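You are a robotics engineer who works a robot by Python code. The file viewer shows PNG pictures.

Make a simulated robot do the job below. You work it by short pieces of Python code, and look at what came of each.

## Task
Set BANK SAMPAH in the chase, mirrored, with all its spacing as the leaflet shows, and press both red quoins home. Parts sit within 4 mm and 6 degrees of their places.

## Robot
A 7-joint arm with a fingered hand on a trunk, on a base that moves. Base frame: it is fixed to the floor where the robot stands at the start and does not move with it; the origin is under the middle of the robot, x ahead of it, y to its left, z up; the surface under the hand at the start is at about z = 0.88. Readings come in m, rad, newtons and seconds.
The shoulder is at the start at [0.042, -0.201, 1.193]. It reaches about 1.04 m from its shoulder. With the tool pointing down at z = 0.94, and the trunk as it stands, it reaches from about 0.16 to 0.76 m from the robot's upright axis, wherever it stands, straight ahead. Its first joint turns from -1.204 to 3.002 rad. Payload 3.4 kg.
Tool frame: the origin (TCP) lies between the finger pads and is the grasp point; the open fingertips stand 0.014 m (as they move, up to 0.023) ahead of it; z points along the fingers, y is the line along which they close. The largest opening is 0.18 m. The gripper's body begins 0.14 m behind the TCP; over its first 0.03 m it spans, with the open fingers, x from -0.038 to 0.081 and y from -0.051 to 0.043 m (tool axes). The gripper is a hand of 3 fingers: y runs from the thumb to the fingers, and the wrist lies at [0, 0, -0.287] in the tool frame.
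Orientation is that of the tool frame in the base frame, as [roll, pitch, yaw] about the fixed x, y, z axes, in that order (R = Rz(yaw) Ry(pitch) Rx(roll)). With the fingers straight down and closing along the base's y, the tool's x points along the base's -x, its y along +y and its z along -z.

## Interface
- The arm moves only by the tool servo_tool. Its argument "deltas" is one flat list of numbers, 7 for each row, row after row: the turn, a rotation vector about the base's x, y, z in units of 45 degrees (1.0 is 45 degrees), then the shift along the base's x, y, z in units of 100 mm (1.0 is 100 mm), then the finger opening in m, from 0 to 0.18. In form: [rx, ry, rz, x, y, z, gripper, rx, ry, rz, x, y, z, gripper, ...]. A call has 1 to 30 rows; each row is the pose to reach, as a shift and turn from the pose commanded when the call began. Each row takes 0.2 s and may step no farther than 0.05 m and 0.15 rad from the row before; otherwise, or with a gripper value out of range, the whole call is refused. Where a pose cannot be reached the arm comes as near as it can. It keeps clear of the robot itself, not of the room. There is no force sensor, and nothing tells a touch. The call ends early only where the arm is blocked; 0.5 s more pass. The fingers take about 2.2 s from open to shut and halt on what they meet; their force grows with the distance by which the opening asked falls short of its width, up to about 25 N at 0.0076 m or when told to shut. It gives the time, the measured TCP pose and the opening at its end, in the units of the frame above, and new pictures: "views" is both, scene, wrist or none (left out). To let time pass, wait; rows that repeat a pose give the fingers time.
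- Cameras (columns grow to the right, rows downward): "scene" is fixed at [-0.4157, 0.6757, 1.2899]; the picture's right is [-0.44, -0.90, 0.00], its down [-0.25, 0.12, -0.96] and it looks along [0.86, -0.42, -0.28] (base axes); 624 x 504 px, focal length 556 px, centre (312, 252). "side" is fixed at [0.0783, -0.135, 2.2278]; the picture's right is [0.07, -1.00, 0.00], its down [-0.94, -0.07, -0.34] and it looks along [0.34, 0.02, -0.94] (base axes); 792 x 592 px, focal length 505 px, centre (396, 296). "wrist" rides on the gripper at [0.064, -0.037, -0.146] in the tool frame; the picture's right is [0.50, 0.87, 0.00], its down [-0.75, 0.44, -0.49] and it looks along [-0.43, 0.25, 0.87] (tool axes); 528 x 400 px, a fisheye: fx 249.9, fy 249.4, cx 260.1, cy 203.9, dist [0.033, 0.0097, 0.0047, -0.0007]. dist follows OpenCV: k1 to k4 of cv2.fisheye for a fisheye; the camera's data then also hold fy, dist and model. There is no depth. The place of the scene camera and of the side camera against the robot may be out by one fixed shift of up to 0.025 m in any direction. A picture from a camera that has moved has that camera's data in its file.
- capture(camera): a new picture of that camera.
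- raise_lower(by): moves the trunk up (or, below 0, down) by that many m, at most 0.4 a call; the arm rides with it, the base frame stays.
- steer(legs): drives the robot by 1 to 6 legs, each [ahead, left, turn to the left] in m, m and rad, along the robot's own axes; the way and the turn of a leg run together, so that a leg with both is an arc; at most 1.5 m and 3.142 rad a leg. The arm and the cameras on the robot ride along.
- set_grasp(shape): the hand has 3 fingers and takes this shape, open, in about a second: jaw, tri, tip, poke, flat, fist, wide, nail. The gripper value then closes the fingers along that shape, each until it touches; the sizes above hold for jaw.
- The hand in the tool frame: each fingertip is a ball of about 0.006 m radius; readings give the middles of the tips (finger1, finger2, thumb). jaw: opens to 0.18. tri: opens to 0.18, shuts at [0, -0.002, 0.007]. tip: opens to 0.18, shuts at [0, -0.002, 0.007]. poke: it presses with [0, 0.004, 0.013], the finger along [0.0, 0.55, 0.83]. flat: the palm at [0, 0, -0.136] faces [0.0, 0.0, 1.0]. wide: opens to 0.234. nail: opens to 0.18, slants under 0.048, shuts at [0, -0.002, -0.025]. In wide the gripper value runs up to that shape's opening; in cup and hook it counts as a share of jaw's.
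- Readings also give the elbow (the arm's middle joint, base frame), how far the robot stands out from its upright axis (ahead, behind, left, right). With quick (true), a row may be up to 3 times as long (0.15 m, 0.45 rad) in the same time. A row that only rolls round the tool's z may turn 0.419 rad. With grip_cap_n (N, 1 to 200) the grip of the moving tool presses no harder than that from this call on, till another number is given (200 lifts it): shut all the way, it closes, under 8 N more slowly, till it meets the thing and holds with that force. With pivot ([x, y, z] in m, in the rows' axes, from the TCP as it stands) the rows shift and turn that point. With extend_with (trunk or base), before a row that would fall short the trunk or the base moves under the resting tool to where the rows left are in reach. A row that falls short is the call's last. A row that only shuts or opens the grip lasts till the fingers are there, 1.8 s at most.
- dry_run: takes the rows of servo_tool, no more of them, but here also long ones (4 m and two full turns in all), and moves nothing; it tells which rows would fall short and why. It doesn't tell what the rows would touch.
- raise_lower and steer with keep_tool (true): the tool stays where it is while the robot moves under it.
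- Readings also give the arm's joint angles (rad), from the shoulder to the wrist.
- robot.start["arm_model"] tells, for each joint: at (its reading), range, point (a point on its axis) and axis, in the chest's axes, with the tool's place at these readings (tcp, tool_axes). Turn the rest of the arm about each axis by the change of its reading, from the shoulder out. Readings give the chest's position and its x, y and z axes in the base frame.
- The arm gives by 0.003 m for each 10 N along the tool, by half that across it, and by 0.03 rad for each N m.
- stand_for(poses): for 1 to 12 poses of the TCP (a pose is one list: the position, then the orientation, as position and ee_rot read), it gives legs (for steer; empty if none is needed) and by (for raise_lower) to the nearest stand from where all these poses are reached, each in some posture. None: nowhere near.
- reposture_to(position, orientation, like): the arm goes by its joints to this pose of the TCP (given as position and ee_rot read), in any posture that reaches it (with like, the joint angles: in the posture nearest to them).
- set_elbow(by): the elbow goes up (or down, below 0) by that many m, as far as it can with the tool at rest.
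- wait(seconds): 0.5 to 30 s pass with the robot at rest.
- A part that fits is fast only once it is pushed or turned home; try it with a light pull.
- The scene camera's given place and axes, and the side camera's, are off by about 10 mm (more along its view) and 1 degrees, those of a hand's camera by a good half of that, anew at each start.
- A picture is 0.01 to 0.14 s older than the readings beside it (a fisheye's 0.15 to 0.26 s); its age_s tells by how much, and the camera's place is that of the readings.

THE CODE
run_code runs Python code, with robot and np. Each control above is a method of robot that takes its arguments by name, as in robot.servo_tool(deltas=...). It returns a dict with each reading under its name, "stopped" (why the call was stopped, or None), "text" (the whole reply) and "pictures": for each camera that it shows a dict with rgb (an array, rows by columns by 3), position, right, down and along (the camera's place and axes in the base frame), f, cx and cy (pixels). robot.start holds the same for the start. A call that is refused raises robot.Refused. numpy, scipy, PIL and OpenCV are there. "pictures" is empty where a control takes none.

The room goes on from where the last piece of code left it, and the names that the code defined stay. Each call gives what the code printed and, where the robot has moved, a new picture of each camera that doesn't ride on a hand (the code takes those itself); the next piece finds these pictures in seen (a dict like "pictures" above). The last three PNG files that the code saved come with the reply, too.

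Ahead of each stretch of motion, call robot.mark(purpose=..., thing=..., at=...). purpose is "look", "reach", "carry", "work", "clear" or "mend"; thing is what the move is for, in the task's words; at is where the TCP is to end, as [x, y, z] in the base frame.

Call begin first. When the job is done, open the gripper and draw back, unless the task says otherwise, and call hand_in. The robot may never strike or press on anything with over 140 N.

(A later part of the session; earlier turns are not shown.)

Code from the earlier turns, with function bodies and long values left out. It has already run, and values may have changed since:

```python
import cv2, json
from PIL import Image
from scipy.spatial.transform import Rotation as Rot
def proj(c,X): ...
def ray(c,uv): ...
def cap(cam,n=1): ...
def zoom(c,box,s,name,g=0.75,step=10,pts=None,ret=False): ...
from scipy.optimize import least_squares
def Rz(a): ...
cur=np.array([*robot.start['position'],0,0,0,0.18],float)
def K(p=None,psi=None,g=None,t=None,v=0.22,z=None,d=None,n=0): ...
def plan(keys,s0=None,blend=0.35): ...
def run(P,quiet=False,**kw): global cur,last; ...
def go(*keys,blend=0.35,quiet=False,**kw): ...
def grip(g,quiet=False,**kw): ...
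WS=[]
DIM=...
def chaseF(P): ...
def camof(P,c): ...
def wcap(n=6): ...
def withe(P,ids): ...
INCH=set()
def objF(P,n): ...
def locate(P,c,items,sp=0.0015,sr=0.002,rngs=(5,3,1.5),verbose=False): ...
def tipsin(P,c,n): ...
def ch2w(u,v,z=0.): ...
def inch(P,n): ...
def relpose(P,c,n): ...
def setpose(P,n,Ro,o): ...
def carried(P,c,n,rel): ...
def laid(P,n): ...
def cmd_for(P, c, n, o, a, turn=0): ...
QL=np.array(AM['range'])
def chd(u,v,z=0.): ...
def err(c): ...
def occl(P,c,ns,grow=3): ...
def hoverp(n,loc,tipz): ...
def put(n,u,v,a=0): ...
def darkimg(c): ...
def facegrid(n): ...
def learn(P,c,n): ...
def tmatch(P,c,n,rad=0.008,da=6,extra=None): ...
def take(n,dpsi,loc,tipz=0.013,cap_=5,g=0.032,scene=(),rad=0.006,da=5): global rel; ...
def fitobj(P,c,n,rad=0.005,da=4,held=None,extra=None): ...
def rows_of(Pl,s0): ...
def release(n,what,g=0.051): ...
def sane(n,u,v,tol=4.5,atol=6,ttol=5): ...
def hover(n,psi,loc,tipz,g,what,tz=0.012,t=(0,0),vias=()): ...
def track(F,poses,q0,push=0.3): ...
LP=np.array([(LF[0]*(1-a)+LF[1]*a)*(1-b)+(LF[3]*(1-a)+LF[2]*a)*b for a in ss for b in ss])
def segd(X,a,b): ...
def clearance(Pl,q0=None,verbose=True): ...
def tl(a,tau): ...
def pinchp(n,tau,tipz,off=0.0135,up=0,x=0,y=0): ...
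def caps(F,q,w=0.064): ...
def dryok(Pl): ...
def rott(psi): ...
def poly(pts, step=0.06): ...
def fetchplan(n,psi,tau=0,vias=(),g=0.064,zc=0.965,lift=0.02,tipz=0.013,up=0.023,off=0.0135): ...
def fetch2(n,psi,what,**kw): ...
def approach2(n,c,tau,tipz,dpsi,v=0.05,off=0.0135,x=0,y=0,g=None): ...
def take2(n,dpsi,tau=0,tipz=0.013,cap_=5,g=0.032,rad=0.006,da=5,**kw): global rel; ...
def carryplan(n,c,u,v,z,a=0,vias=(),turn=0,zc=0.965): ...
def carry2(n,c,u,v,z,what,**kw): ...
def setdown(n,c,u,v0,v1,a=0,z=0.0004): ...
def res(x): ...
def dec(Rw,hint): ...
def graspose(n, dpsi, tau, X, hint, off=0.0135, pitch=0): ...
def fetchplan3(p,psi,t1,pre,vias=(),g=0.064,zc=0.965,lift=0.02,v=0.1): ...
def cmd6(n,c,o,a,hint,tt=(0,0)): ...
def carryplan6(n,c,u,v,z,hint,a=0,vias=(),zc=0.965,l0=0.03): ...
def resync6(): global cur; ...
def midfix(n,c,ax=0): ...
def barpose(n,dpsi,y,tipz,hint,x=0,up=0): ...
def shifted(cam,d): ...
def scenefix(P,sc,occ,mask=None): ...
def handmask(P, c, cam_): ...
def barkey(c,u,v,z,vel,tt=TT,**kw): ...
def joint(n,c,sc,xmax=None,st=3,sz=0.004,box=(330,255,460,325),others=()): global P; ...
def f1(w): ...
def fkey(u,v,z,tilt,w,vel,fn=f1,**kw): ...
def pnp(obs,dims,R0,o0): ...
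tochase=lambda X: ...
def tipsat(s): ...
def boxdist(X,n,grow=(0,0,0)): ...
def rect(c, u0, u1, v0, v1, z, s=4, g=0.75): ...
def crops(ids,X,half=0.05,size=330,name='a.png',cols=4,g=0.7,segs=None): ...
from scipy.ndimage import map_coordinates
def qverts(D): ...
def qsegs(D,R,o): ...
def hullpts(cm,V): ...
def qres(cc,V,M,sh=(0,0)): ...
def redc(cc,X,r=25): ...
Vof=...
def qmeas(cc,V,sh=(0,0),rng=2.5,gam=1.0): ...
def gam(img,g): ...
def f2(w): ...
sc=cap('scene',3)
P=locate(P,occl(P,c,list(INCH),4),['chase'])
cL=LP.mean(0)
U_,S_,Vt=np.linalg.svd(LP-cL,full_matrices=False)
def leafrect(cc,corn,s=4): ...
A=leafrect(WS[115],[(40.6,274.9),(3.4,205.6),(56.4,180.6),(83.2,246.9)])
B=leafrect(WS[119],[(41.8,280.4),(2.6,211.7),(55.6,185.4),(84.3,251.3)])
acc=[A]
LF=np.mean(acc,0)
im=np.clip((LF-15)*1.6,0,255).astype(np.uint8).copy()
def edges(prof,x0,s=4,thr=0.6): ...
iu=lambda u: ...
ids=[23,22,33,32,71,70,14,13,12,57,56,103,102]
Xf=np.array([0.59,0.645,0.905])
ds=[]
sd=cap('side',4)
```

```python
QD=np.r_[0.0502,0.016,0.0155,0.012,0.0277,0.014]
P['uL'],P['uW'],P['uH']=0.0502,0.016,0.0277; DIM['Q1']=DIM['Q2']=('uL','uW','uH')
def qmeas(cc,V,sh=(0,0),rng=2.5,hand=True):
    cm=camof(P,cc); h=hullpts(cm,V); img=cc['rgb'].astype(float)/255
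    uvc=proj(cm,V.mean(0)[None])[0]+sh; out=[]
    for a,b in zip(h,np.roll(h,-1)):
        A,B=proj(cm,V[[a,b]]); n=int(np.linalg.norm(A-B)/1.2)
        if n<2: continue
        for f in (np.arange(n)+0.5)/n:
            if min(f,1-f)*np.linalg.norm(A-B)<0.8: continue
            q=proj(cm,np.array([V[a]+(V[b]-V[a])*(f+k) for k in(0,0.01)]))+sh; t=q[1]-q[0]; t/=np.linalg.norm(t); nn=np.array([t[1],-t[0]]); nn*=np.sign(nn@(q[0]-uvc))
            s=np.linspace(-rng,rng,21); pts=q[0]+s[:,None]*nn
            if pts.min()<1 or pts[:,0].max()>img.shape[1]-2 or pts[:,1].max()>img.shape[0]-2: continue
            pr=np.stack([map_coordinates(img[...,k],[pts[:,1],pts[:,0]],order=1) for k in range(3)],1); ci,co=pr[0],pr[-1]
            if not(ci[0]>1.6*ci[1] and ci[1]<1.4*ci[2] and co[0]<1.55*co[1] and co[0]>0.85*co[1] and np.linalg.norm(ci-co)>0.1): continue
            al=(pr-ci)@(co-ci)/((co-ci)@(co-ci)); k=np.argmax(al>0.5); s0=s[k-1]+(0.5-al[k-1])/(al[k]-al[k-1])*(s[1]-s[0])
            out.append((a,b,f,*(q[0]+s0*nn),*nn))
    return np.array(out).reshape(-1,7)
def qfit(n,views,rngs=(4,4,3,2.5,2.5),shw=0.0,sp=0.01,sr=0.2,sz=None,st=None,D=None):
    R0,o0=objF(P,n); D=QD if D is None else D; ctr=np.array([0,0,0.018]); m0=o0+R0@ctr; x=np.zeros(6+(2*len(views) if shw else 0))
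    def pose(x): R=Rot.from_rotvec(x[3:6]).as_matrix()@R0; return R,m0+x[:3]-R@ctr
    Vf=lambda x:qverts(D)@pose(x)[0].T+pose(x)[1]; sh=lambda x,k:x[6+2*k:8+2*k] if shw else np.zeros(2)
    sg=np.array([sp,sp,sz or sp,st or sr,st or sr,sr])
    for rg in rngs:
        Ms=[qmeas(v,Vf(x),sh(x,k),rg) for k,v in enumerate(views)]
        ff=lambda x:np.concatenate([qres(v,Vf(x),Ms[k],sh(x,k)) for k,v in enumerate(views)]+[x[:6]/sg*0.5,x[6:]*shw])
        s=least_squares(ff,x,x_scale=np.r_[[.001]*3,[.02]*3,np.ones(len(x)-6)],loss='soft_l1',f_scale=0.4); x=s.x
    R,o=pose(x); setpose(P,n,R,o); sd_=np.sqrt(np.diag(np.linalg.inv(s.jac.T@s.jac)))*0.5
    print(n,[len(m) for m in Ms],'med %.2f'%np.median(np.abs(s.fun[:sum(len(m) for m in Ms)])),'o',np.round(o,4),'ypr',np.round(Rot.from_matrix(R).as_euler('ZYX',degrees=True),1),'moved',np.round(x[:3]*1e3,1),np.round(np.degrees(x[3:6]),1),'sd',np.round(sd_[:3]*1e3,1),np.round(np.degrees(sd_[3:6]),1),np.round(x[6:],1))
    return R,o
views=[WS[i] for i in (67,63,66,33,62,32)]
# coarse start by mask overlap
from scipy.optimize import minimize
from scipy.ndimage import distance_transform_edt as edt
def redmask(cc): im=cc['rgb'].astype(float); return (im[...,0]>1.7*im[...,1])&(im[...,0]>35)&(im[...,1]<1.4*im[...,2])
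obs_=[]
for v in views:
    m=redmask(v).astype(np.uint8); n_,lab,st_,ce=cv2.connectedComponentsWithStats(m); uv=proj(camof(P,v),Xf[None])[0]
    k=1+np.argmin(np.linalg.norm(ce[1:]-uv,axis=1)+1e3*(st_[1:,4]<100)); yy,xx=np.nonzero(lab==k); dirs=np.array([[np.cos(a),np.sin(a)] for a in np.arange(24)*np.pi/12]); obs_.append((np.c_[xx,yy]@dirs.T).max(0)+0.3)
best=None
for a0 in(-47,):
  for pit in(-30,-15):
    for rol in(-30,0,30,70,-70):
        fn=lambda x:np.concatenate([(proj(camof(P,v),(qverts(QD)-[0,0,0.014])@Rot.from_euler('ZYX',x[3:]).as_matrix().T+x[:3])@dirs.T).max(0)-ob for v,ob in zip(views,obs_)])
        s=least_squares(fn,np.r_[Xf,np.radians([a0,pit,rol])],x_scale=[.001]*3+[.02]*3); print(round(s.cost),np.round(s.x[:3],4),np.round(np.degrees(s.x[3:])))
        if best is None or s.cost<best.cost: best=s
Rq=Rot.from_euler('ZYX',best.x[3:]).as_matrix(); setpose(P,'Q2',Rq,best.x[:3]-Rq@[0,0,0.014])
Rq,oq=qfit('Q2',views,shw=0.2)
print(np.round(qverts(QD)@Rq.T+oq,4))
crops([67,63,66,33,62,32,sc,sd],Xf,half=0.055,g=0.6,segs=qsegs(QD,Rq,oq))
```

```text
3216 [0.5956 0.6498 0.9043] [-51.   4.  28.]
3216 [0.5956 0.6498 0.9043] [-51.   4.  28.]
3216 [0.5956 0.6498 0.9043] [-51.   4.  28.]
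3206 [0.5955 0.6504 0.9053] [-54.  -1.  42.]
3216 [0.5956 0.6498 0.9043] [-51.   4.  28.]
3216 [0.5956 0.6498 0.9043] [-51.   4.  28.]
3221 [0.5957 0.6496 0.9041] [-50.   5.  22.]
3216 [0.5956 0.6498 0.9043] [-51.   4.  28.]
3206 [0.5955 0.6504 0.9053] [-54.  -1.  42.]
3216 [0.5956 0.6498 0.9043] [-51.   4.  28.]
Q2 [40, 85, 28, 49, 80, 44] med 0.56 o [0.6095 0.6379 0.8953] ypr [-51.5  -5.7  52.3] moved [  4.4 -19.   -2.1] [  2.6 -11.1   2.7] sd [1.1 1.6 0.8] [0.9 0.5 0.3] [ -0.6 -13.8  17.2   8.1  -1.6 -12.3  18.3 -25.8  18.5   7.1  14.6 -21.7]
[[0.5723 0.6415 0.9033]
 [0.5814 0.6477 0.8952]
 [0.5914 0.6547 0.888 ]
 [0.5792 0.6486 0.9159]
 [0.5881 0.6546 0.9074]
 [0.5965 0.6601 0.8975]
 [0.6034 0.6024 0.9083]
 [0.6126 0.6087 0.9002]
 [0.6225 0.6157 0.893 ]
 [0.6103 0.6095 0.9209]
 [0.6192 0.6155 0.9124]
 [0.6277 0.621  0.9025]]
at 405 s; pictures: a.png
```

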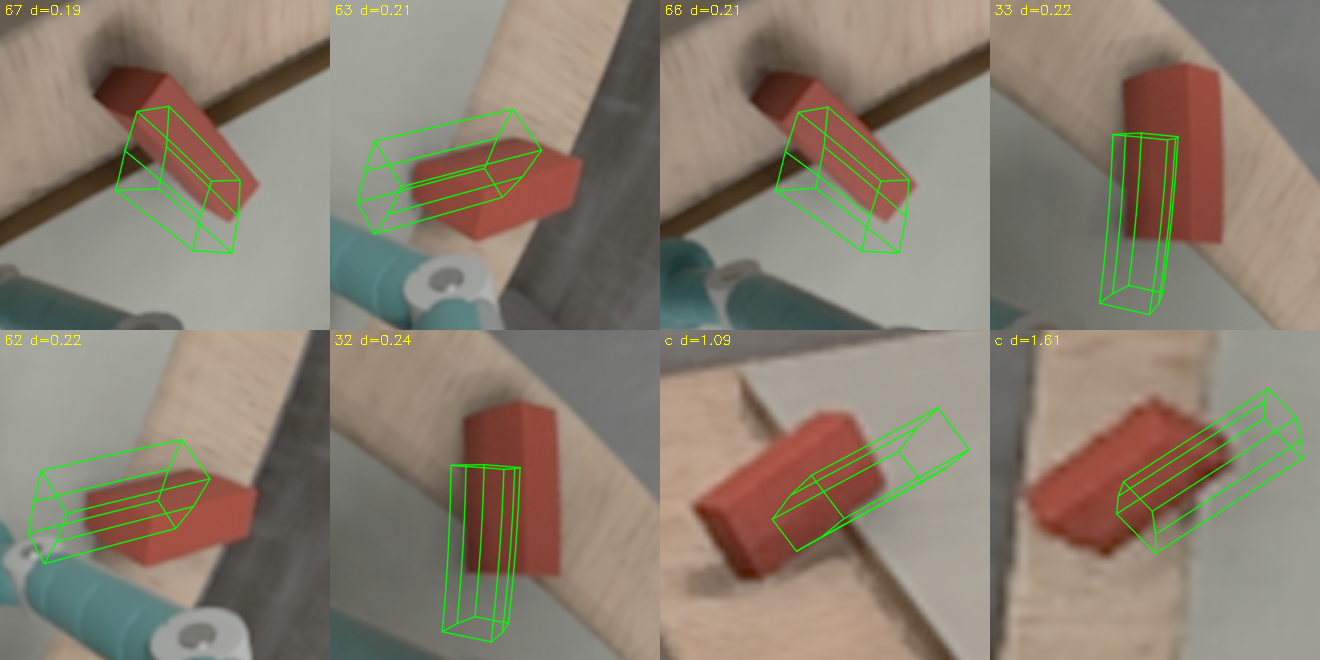

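```python
def redmask(cc): im=cc['rgb'].astype(float); return (im[...,0]>1.85*im[...,1])&(im[...,0]>35)&(im[...,1]<1.5*im[...,2])
def qcoarse(n,views,X,inits):
    obs_=[]
    for v in views:
        m=cv2.morphologyEx(redmask(v).astype(np.uint8),cv2.MORPH_OPEN,np.ones((3,3),np.uint8)); n_,lab,st_,ce=cv2.connectedComponentsWithStats(m); uv=proj(camof(P,v),X[None])[0]
        k=1+np.argmin(np.linalg.norm(ce[1:]-uv,axis=1)+1e3*(st_[1:,4]<60)); yy,xx=np.nonzero(lab==k); obs_.append((np.c_[xx,yy]@dirs.T).max(0)+0.5); print(st_[k],end=' ')
    best=None
    for ini in inits:
        fn=lambda x:np.concatenate([(proj(camof(P,v),(qverts(QD)-[0,0,0.014])@Rot.from_euler('ZYX',x[3:]).as_matrix().T+x[:3])@dirs.T).max(0)-ob for v,ob in zip(views,obs_)])
        s=least_squares(fn,np.r_[X,np.radians(ini)],x_scale=[.001]*3+[.02]*3,loss='soft_l1'); print(round(s.cost),np.round(s.x[:3],4),np.round(np.degrees(s.x[3:])))
        if best is None or s.cost<best.cost: best=s
    Rq=Rot.from_euler('ZYX',best.x[3:]).as_matrix(); setpose(P,n,Rq,best.x[:3]-Rq@[0,0,0.014])
qcoarse('Q2',views,Xf,[(-48,-28,r_) for r_ in(-40,-12,15)])
Rq,oq=qfit('Q2',views,shw=0.3,rngs=(3,3,2.5,2.5))
print(np.round(qverts(QD)@Rq.T+oq,4))
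crops([67,63,66,33,62,32,sc,sd],Xf,half=0.055,g=0.6,segs=qsegs(QD,Rq,oq))
```

```text
[ 387   75   61   62 1697] [ 392  130   68   41 1931] [ 375   76   52   55 1292] [ 441   83   37   69 2157] [ 379  122   65   35 1635] [ 425   83   33   62 1553] 295 [0.5941 0.6513 0.9038] [-57. -17.  -3.]
295 [0.5942 0.6513 0.9039] [-58. -18.  -3.]
295 [0.5942 0.6513 0.9039] [-57. -17.  -3.]
Q2 [102, 123, 90, 86, 116, 74] med 0.10 o [0.5951 0.6454 0.8905] ypr [-55.9 -17.4  -8.8] moved [ 0.7 -1.1 -0.2] [-3.   4.4 -0.3] sd [0.5 0.6 0.4] [0.3 0.2 0.1] [ 0.6 -1.6  0.7 -0.9 -1.3 -0.9  0.6 -1.7  1.5 -1.2 -0.5  0.4]
[[0.5738 0.6702 0.9103]
 [0.5746 0.6658 0.8974]
 [0.5766 0.6621 0.8839]
 [0.5873 0.6785 0.908 ]
 [0.5877 0.6739 0.8951]
 [0.5867 0.6683 0.8821]
 [0.6007 0.6306 0.9253]
 [0.6015 0.6262 0.9123]
 [0.6035 0.6225 0.8989]
 [0.6142 0.6389 0.923 ]
 [0.6146 0.6342 0.9101]
 [0.6136 0.6287 0.8971]]
at 405 s; pictures: a.png
```

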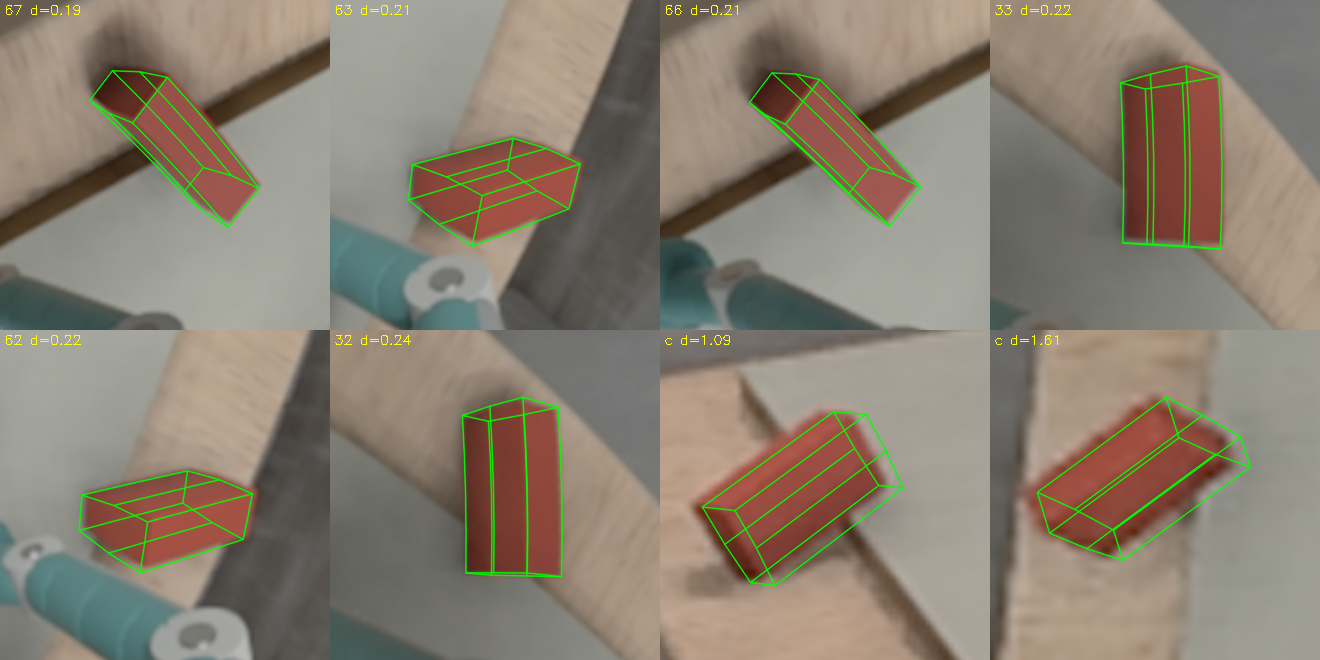

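```python
print(QL.T)
P['Q1x'],P['Q1y'],P['Q1a_']=0.2997,0.4628,72.3
cur0=cur.copy()
for dps in (0,60):
    pq,psq=barpose('Q1',dps,0.0046 if dps==0 else -0.0046,0.0215,100)
    Pl=plan([K(d=(0.002,0,0.02),v=0.08),K([0.47,0.05,0.975],v=0.2),K([0.36,0.36,0.98],cur[3]+(psq-cur[3])*0.85,g=0.048),K(pq+[0,0,0.04],psq),K(pq,v=0.08)])
    print(dps,psq); clearance(Pl)
    try: dryok(Pl)
    except Exception as ex: print(ex)
    for v_ in (-0.054,-0.1755):
        pt=ch2w(-0.145,v_,0.029); Pl2=np.vstack([Pl,plan([K(z=0.975),K([0.34,0.3,0.975]),K(pt+[0,0,0.03],97.76+dps),K(pt)],s0=Pl[-1])]); clearance(Pl2)
```

```text
[[-1.1519 -0.4014 -2.5656  0.0349 -2.8623 -2.0071 -3.002 ]
 [ 2.9671  2.5656  2.5656  2.5133  2.8623  2.0071  3.002 ]]
0 72.30000000000001
leaflet clearance 0.078 fing row 0 of 18; joint margin 0.26; end q [ 1.52  0.01 -1.48  1.59 -1.67  1.66  2.15] elbow [0.42 0.13 1.18]
leaflet clearance 0.078 fing row 0 of 29; joint margin 0.24; end q [ 1.45  0.88 -1.37  2.27 -1.61  1.69  1.51] elbow [ 0.39 -0.19  1.18]
leaflet clearance 0.078 fing row 0 of 32; joint margin 0.18; end q [ 1.4   1.31 -1.32  2.33 -1.59  1.64  1.15] elbow [ 0.28 -0.31  1.2 ]
60 132.3
leaflet clearance 0.078 fing row 0 of 18; joint margin 0.25; end q [ 1.52  0.03 -1.48  1.59 -1.67  1.66  1.09] elbow [0.43 0.13 1.18]
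leaflet clearance 0.078 fing row 0 of 29; joint margin 0.24; end q [ 1.45  0.88 -1.37  2.27 -1.61  1.69  0.46] elbow [ 0.39 -0.19  1.18]
leaflet clearance 0.078 fing row 0 of 32; joint margin 0.18; end q [ 1.4   1.31 -1.32  2.33 -1.59  1.64  0.1 ] elbow [ 0.28 -0.31  1.2 ]
at 405 s; pictures: scene, side
```

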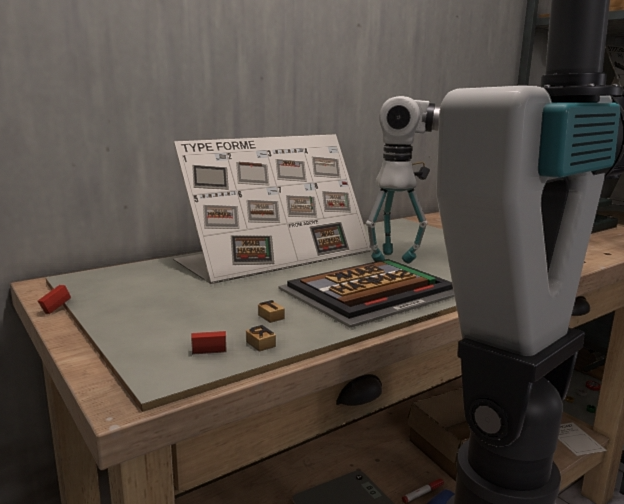

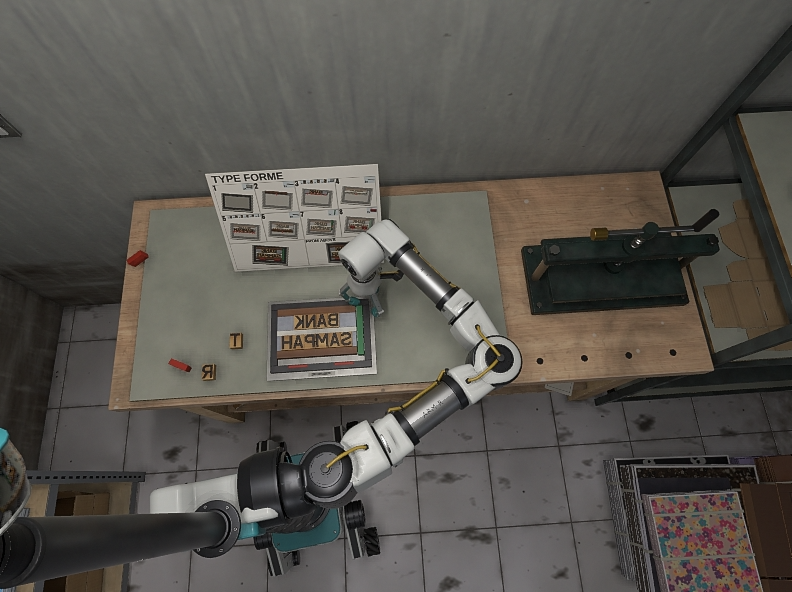

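```python
pq,psq=barpose('Q1',0,0.0046,0.0210,72)
Pl=plan([K(d=(0.001,0,0.022),v=0.09),K([0.475,0.06,0.972],v=0.2),K([0.335,0.39,0.975],psq,g=0.048),K(pq+[0,0,0.036],v=0.16),K(pq+[0,0,0.022],v=0.08)])
dryok(Pl); clearance(Pl)
robot.mark(purpose='reach',thing='first red quoin',at=pq.tolist()); run(Pl)
c=wcap(); P=withe(P,[c['id']]); sc=cap('scene',3)
Rq,oq=qfit('Q1',[c],sz=0.0003,st=0.002); print(tipsin(P,c,'Q1').tolist())
crops([c,sc],oq+[0,0,0.014],half=0.06,size=650,cols=2,segs=qsegs(QD,Rq,oq))
```

```text
leaflet clearance 0.079 fing row 0 of 17; joint margin 0.26; end q [ 1.55  0.01 -1.45  1.59 -1.64  1.69  2.16] elbow [0.42 0.13 1.19]
t 408.7 pos [0.2957 0.4634 0.943 ] err mm [ 0.4 -0.8 -1.4] rot err deg [-0.26 -0.07  0.1 ] w 0.0462 stop None
   tips [[0.0264, 0.0149, 0.0067], [-0.0252, 0.0147, 0.0071], [0.0003, -0.0305, 0.0079]] q [1.562, 0.01, -1.47, 1.6, -1.632, 1.677, 2.159]
view 124 [[0.4, -0.8, -1.4, -4.6, -1.3, 1.7], [-1.4, -0.6, -1.4, -4.5, -1.4, 2.6]]
Q1 [131] med 0.20 o [0.2992 0.4627 0.8935] ypr [72.6  0.7  2.4] moved [ 0.3 -0.1 -0.6] [0.  2.5 0.2] sd [0.1 0.2 0.5] [0.1 0.6 0.2] []
[[-27.3, 21.5, 42.4], [24.3, 21.1, 42.6], [-1.3, -24.0, 43.5], [-1.0, 6.8, 50.0]]
at 409 s; pictures: scene, side, a.png
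```

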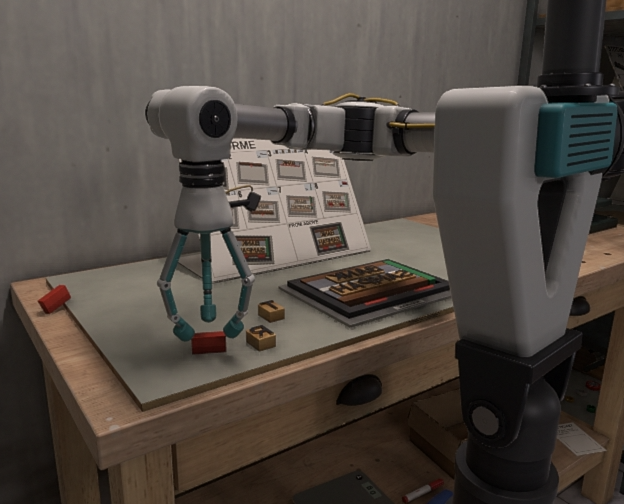

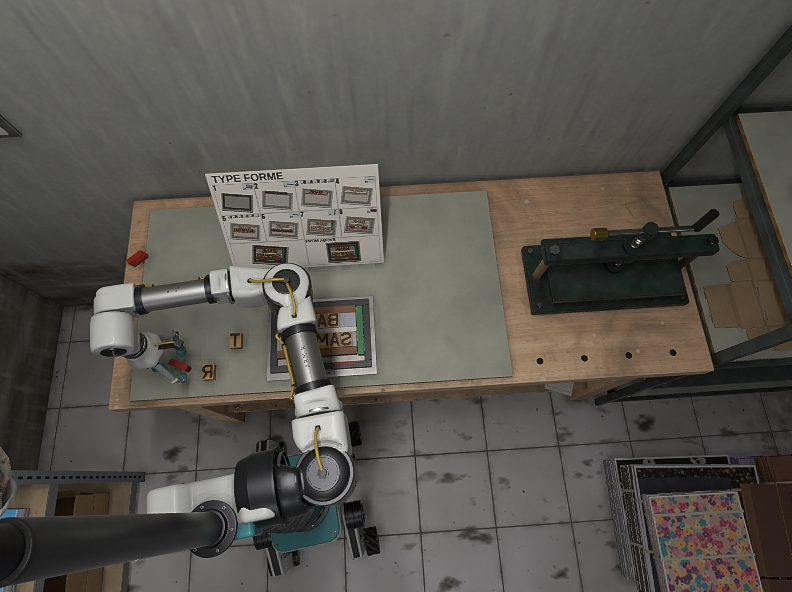

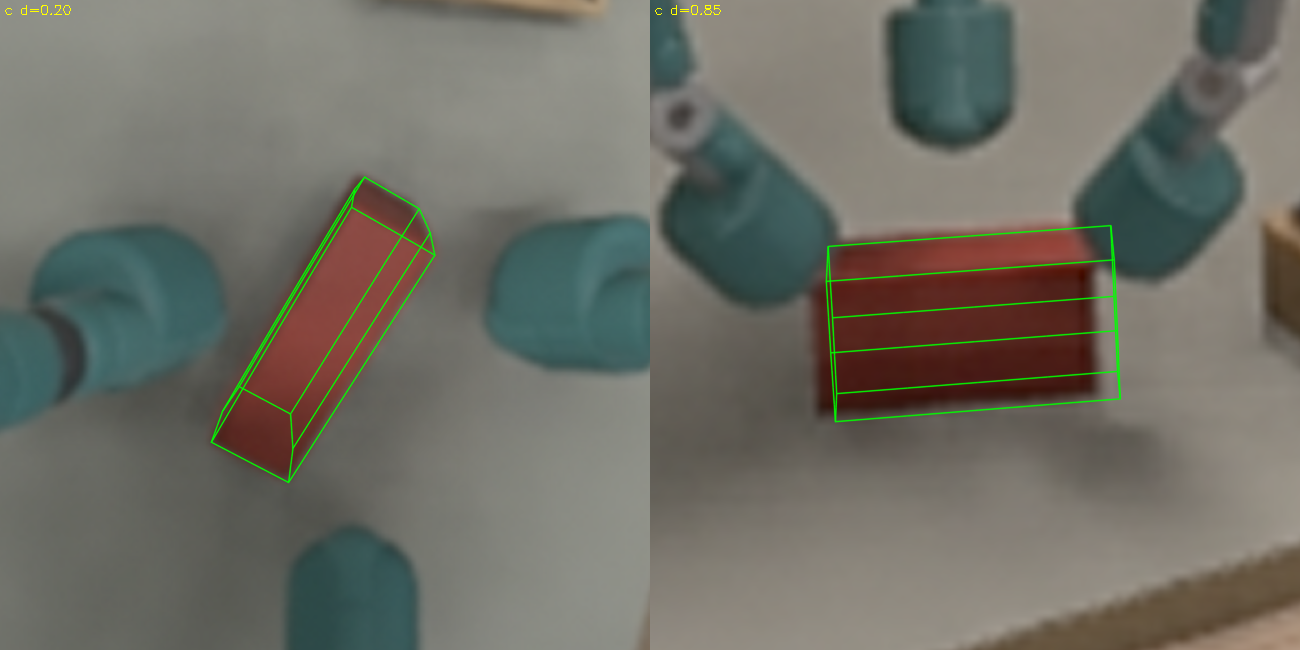

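```python
def qflat(n,views,z,rngs=(3,2.5,2.5),D=None):
    x=np.array([P[n+'x'],P[n+'y'],P[n+'a_']]); D=QD if D is None else D; Vf=lambda x:qverts(D)@Rz(x[2]).T+[x[0],x[1],z]
    for rg in rngs:
        Ms=[qmeas(v,Vf(x),(0,0),rg) for v in views]
        s=least_squares(lambda x:np.concatenate([qres(v,Vf(x),m) for v,m in zip(views,Ms)]),x,x_scale=[.001,.001,1],loss='soft_l1',f_scale=0.4); x=s.x
    setpose(P,n,Rz(x[2]),np.r_[x[:2],z]); print(n,[len(m) for m in Ms],'med %.2f'%np.median(np.abs(s.fun)),np.round(x,4)); return objF(P,n)
Rq,oq=qflat('Q1',[c],P['zm']); print(tipsin(P,c,'Q1').tolist())
pq,psq=barpose('Q1',0,0.0046,0.0208,72)
go(K(pq-err(c)+[0,0,0.008],g=0.043,v=0.06),K(pq-err(c),v=0.04),blend=0.2)
c=wcap(); P=withe(P,[c['id']]); Rq,oq=qflat('Q1',[c],P['zm']); T_=tipsin(P,c,'Q1'); print(T_.tolist())
if 18<T_[:3,2].mean()<23 and abs(T_[3,1]-4.6)<2.5:
    grip(0.0165,grip_cap_n=5)
    c=wcap(); P=withe(P,[c['id']]); Rq,oq=qfit('Q1',[c],sz=0.0002,sp=0.003,sr=0.05); print(tipsin(P,c,'Q1').tolist()); rel=relpose(P,c,'Q1')
sc=cap('scene',2)
crops([c,sc],oq+[0,0,0.014],half=0.05,size=650,cols=2,segs=qsegs(QD,Rq,oq))
```

```text
Q1 [129] med 0.25 [ 0.3003  0.4623 73.1059]
[[-26.4, 21.1, 43.1], [25.2, 20.3, 42.5], [-0.9, -24.6, 41.9], [-0.2, 5.9, 49.7]]
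t 409.8 pos [0.2961 0.4647 0.9235] err mm [-0.5  0.7  0.6] rot err deg [-0.26 -0.07  0.1 ] w 0.043 stop None
   tips [[0.0243, 0.0147, 0.0074], [-0.0241, 0.0142, 0.0065], [-0.0001, -0.0269, 0.007]] q [1.539, 0.012, -1.494, 1.599, -1.656, 1.655, 2.155]
view 125 [[-0.5, 0.7, 0.6, -4.6, -1.3, 1.7], [-1.4, -0.2, 0.6, -3.1, -0.4, 0.6]]
Q1 [142] med 0.22 [ 0.3004  0.4615 72.7376]
[[-23.1, 20.3, 22.1], [25.3, 19.5, 22.9], [1.1, -21.5, 22.5], [1.2, 5.4, 29.5]]
t 410.9 pos [0.2962 0.4647 0.9234] err mm [-0.4  0.7  0.5] rot err deg [-0.26 -0.07  0.1 ] w 0.0219 stop None
   tips [[0.0112, 0.0079, 0.0057], [-0.0113, 0.0075, 0.0063], [-0.0005, -0.0175, 0.0068]] q [1.539, 0.012, -1.494, 1.599, -1.656, 1.655, 2.155]
view 126 [[-0.4, 0.7, 0.5, -4.6, -1.3, 1.7], [-1.3, -0.2, 0.5, -2.8, -0.3, 0.7]]
Q1 [68] med 0.10 o [0.2994 0.4625 0.8941] ypr [73.1  1.2 -0.1] moved [-1.   1.4  0.1] [-1.2  0.2  0.4] sd [0.1 0.2 0.2] [1.  0.5 0.6] []
[[-11.1, 12.1, 23.5], [11.4, 11.4, 23.3], [0.3, -13.5, 22.6], [-0.1, 4.0, 29.4]]
at 411 s; pictures: scene, side, a.png
```

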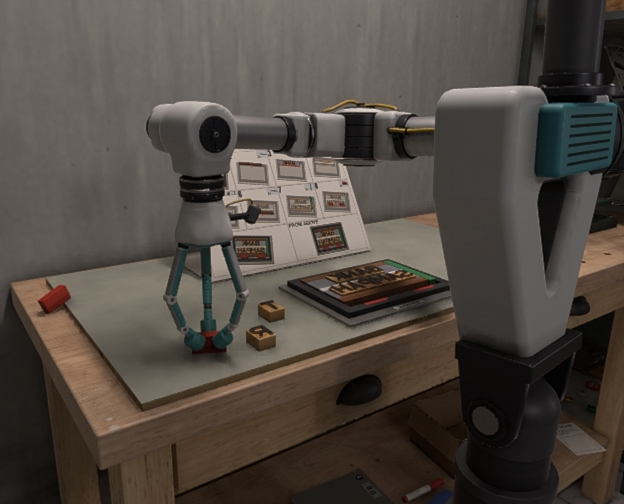

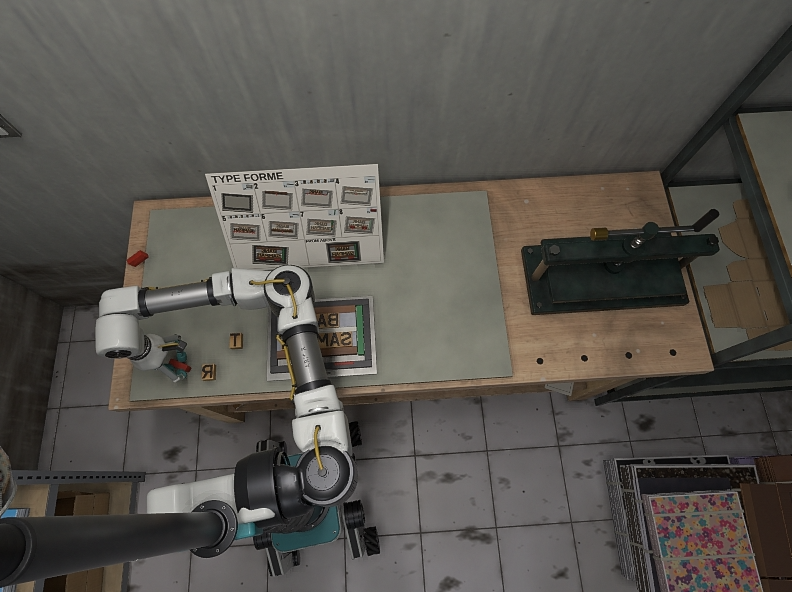

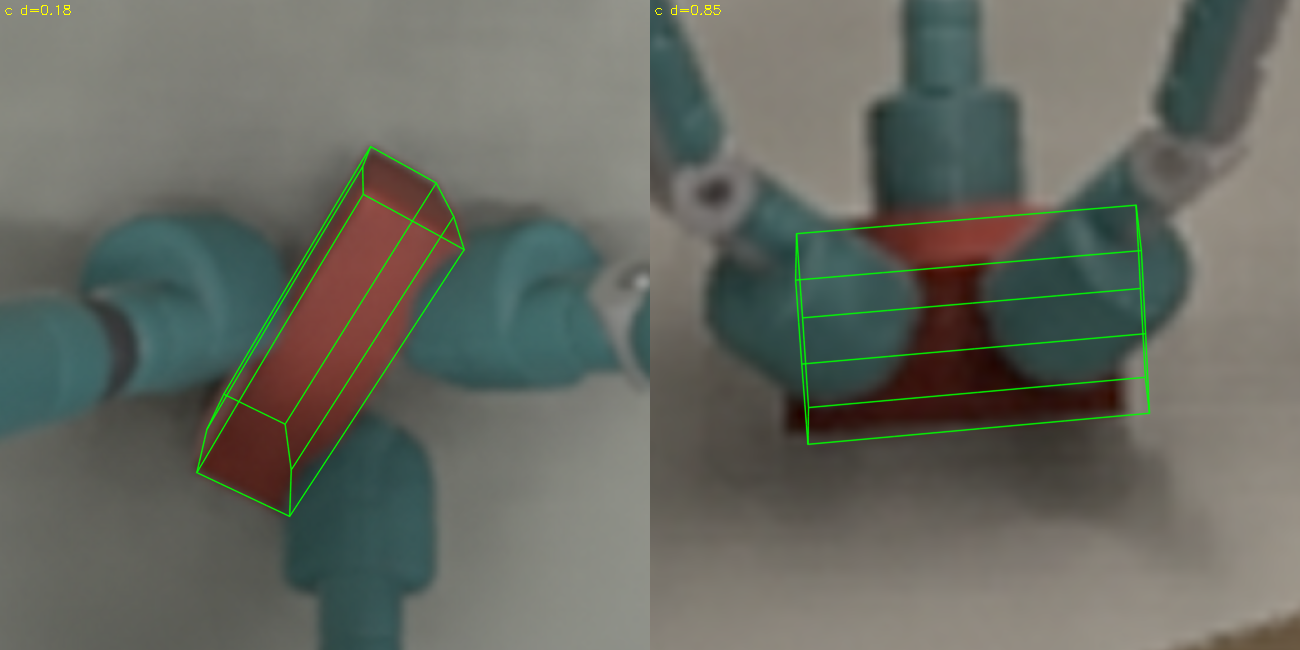

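```python
def qcmd(n,c,u,v,z,hint):
    return cmd6(n,c,ch2w(u,v,z),P['ca']+90,hint)
p,ps_,t_=qcmd('Q1',c,-0.1445,-0.1755,0.019,98); print(p,ps_,t_)
t_=np.zeros(2); p,ps_=cmd_for(P,c,'Q1',ch2w(-0.1445,-0.1755,0.019),P['ca']+90)
pts,fr=poly([[cur[0],cur[1],0.962],[0.33,0.25,0.966],[p[0],p[1]+0.01,0.962]],0.04)
Pl=plan([K(d=(0,0,0.012),v=0.05),K(z=0.960,v=0.12)]+[K(v_,cur[3]+(ps_-cur[3])*f_,v=0.2) for v_,f_ in zip(pts,fr)]+[K(p,v=0.07)])
dryok(Pl); clearance(Pl)
robot.mark(purpose='carry',thing='first red quoin',at=(p-[0,0,0.019]).tolist()); run(Pl)
def qlook(n,use_sc=True,sz=0.002):
    global P,c,sc,rel
    c=wcap(); P=withe(P,[c['id']]); carried(P,c,n,rel); P=locate(P,occl(P,c,[n]+list(INCH),4),['chase']); carried(P,c,n,rel)
    if use_sc: sc=cap('scene',3)
    Rq,oq=qfit(n,[c]+([sc] if use_sc else []),sz=sz,sp=0.003,sr=0.06,rngs=(3,2.5,2))
    Rc,oc=chaseF(P); print('in chase',inch(P,n),'ypr',np.round(Rot.from_matrix(Rc.T@Rq).as_euler('ZYX',degrees=True),1),'tips',tipsin(P,c,n).tolist())
    crops([c]+([sc] if use_sc else []),oq+[0,0,0.014],half=0.06,size=650,cols=2,segs=qsegs(QD,Rq,oq))
    return Rq,oq
Rq,oq=qlook('Q1')
```

```text
[0.3467 0.0355 0.9507] 96.96128298357252 [1.1489 0.2995]
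leaflet clearance 0.218 fing row 7 of 16; joint margin 0.17; end q [ 1.47  1.33 -1.33  2.34 -1.54  1.65  1.15] elbow [ 0.27 -0.31  1.21]
t 414.7 pos [0.3481 0.0342 0.9529] err mm [ 1.6 -1.8  2.2] rot err deg [-0.34 -0.08  0.13] w 0.0219 stop None
   tips [[0.0104, 0.0077, 0.0066], [-0.0108, 0.0079, 0.0063], [-0.0005, -0.0175, 0.0068]] q [1.468, 1.299, -1.316, 2.342, -1.536, 1.684, 1.187]
view 127 [[1.6, -1.8, 2.2, -5.9, -1.3, 2.3], [-0.6, -2.0, 1.6, -7.1, -2.8, 1.4]]
n 126 tool err mm/mrad [-1.1 -0.9  3.4 -6.7 -1.3  3.1]
Q1 [50, 3] med 0.08 o [0.35   0.0358 0.9252] ypr [97.3 -1.7  0.5] moved [ 0.8 -0.1  0.5] [ 3.   1.  -0.5] sd [0.2 0.4 0.7] [1.8 0.5 0.3] []
in chase [-144.2 -176.    22.3   -0.4] ypr [89.6 -1.7  0.5] tips [[-9.9, 12.6, 22.5], [11.3, 12.7, 22.0], [0.9, -12.6, 22.1], [0.7, 4.9, 28.8]]
at 415 s; pictures: scene, side, a.png
```

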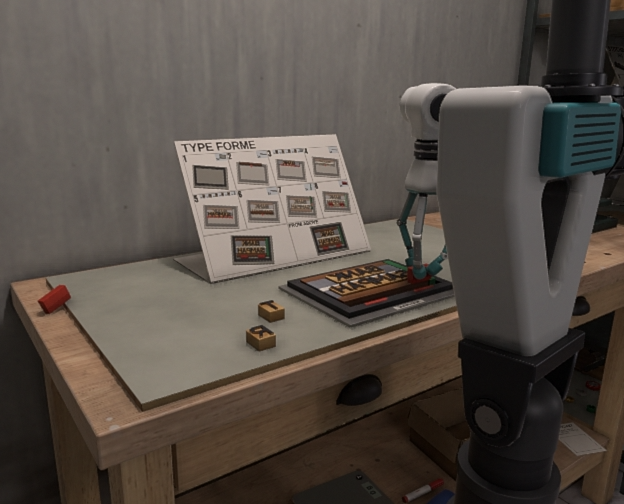

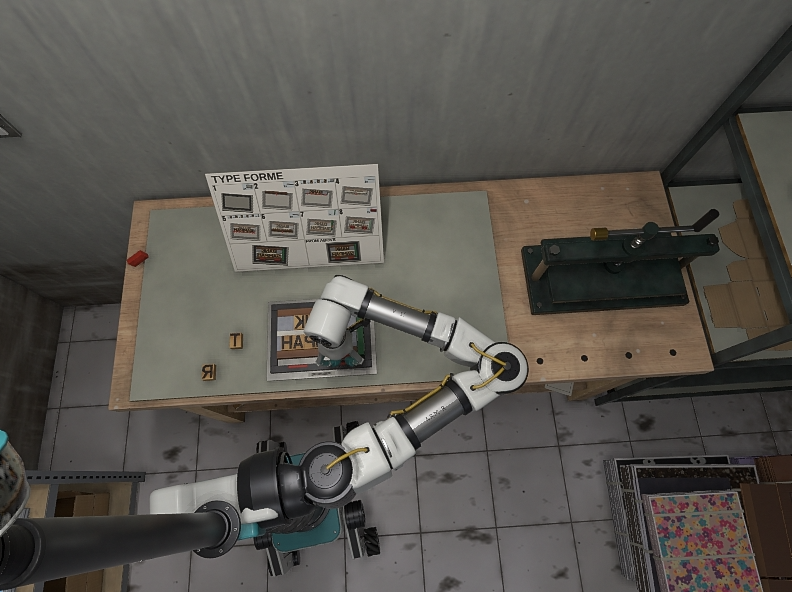

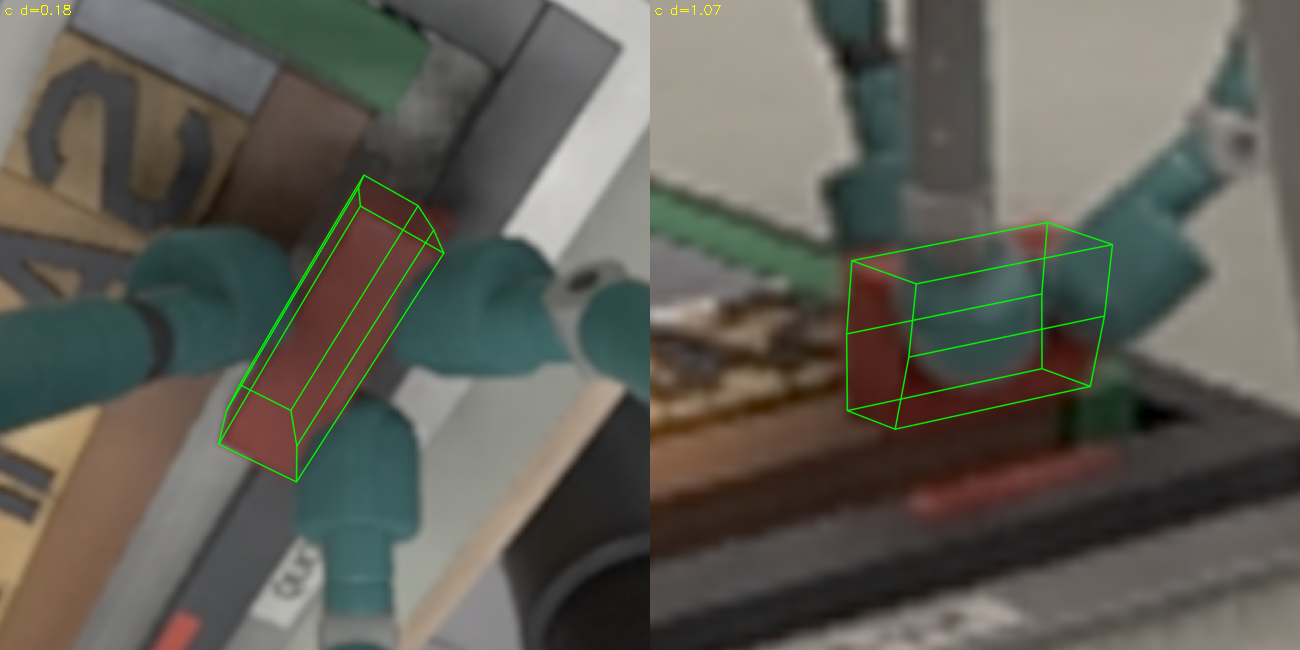

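```python
rel=relpose(P,c,'Q1')
p,ps_=cmd_for(P,c,'Q1',ch2w(-0.1445,-0.1757,0.0022),P['ca']+90)
go(K(p+[0,0,0.012],v=0.05),K(p,v=0.025),blend=0.2)
Rq,oq=qlook('Q1')
```

```text
t 416.0 pos [0.3454 0.0368 0.9323] err mm [-0.8  0.5  1.8] rot err deg [-0.35  0.05  0.13] w 0.022 stop None
   tips [[0.0104, 0.0077, 0.0066], [-0.0097, 0.0082, 0.0044], [-0.0005, -0.0175, 0.0068]] q [1.426, 1.302, -1.339, 2.349, -1.587, 1.648, 1.189]
view 128 [[-0.8, 0.5, 1.8, -6.1, 0.8, 2.3], [-2.1, -1.5, 0.9, -6.8, -1.2, 2.2]]
n 138 tool err mm/mrad [-2.  -0.8  3.8 -9.1 -1.1  1.9]
Q1 [43, 4] med 0.12 o [0.3491 0.0348 0.9082] ypr [97.3 -3.   1.5] moved [ 0.6 -1.6  2.6] [1.3 1.1 0.1] sd [0.3 0.3 0.6] [1.1 1.2 0.6] []
in chase [-145.3 -176.9    5.3   -0.4] ypr [89.6 -3.   1.5] tips [[-8.2, 13.0, 19.8], [12.0, 13.4, 20.7], [2.6, -12.3, 19.6], [2.6, 5.4, 25.9]]
at 416 s; pictures: scene, side, a.png
```

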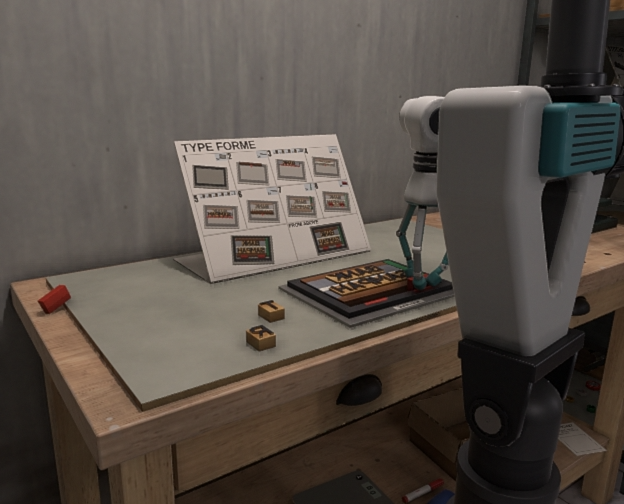

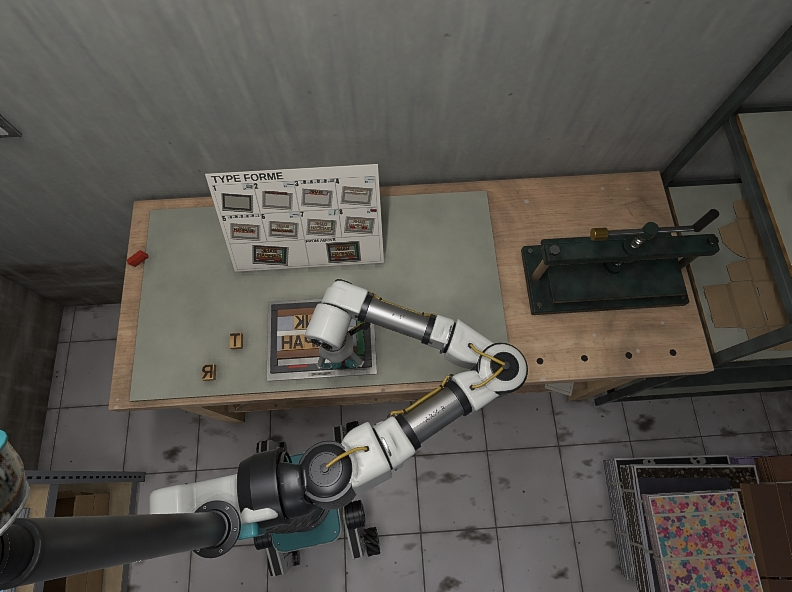

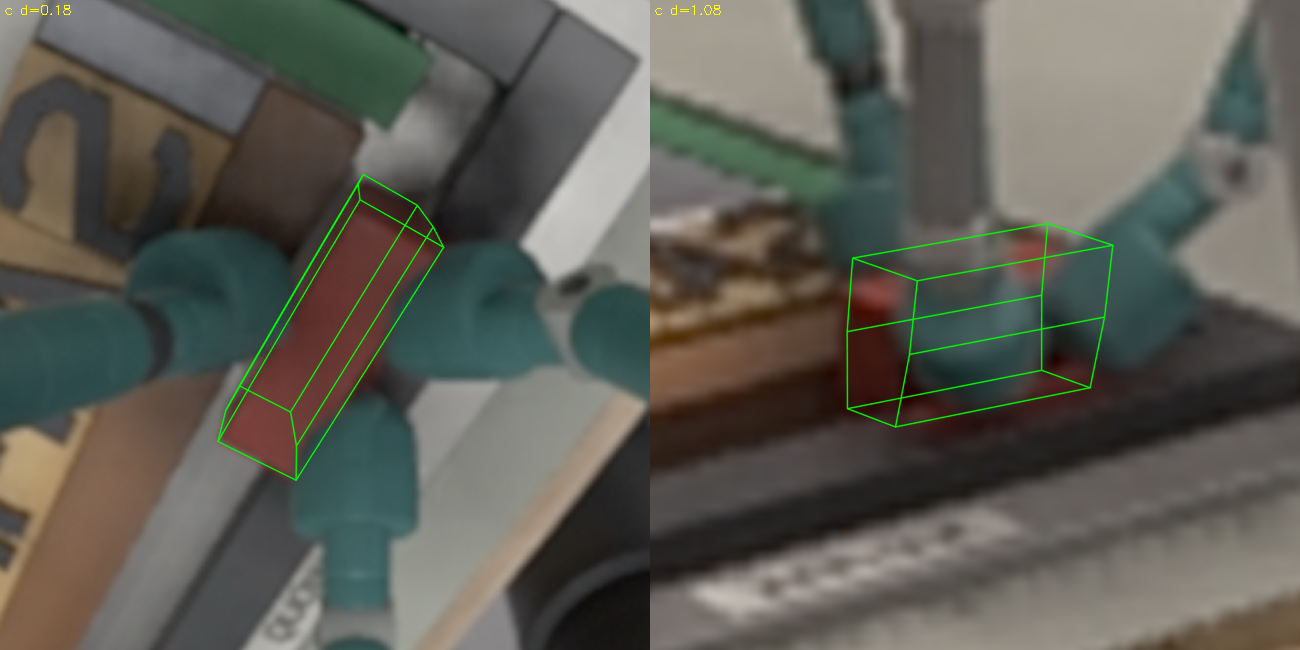

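```python
go(K(d=chd(0.0004,0.0003,-0.0022),v=0.015),blend=0.1)
robot.mark(purpose='clear',thing='first red quoin',at=(cur[:3]+[0,0,0.018]).tolist()); grip(0.032)
go(K(d=(0,0,0.019),v=0.06),blend=0.15)
laid(P,'Q1'); put('Q1',-0.1445,-0.176,90)
c=wcap(); sc=cap('scene',5); P=withe(P,[c['id']]); P=locate(P,occl(P,c,list(INCH),4),['chase'])
Rq,oq=qflat('Q1',[c],P['zf']); print(inch(P,'Q1'),tipsin(P,c,'Q1').tolist())
crops([c,sc],oq+[0,0,0.014],half=0.05,size=650,cols=2,segs=qsegs(QD,Rq,oq)); crops([c,sc],oq+[0,0,0.014],half=0.05,size=650,cols=2,name='b.png',g=0.55)
```

```text
t 416.8 pos [0.3468 0.0355 0.9287] err mm [ 0.2 -1.1  0.4] rot err deg [-0.33 -0.13  0.13] w 0.0222 stop None
   tips [[0.0093, 0.0078, 0.0059], [-0.009, 0.0075, 0.0053], [-0.0005, -0.0175, 0.0068]] q [1.421, 1.3, -1.34, 2.351, -1.593, 1.644, 1.19]
t 417.9 pos [0.3463 0.0357 0.9291] err mm [-0.3 -0.9  0.8] rot err deg [-0.34 -0.08  0.13] w 0.0325 stop None
   tips [[0.014, 0.0104, 0.0062], [-0.0132, 0.0096, 0.0054], [0.0, -0.0214, 0.0053]] q [1.421, 1.3, -1.34, 2.351, -1.593, 1.642, 1.19]
t 419.1 pos [0.347  0.0339 0.9473] err mm [ 0.4 -2.7 -0. ] rot err deg [-0.34 -0.08  0.13] w 0.0317 stop None
   tips [[0.0191, 0.0109, 0.007], [-0.0191, 0.0112, 0.0071], [0.0004, -0.0219, 0.0069]] q [1.449, 1.297, -1.312, 2.342, -1.552, 1.677, 1.187]
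view 129 [[0.4, -2.7, -0.0, -5.9, -1.3, 2.3], [-1.5, -0.1, 0.9, -6.1, -1.0, 3.9]]
n 138 tool err mm/mrad [-0.2 -0.8  0.9 -8.5 -2.3  1.1]
Q1 [45] med 0.20 [ 0.3491  0.0359 97.7513]
[-145.1 -175.8    0.    -0. ] [[-18.7, 13.8, 38.5], [19.5, 13.7, 38.1], [-0.4, -19.2, 38.5], [0.3, 2.7, 45.4]]
at 419 s; pictures: scene, side, a.png, b.png
```

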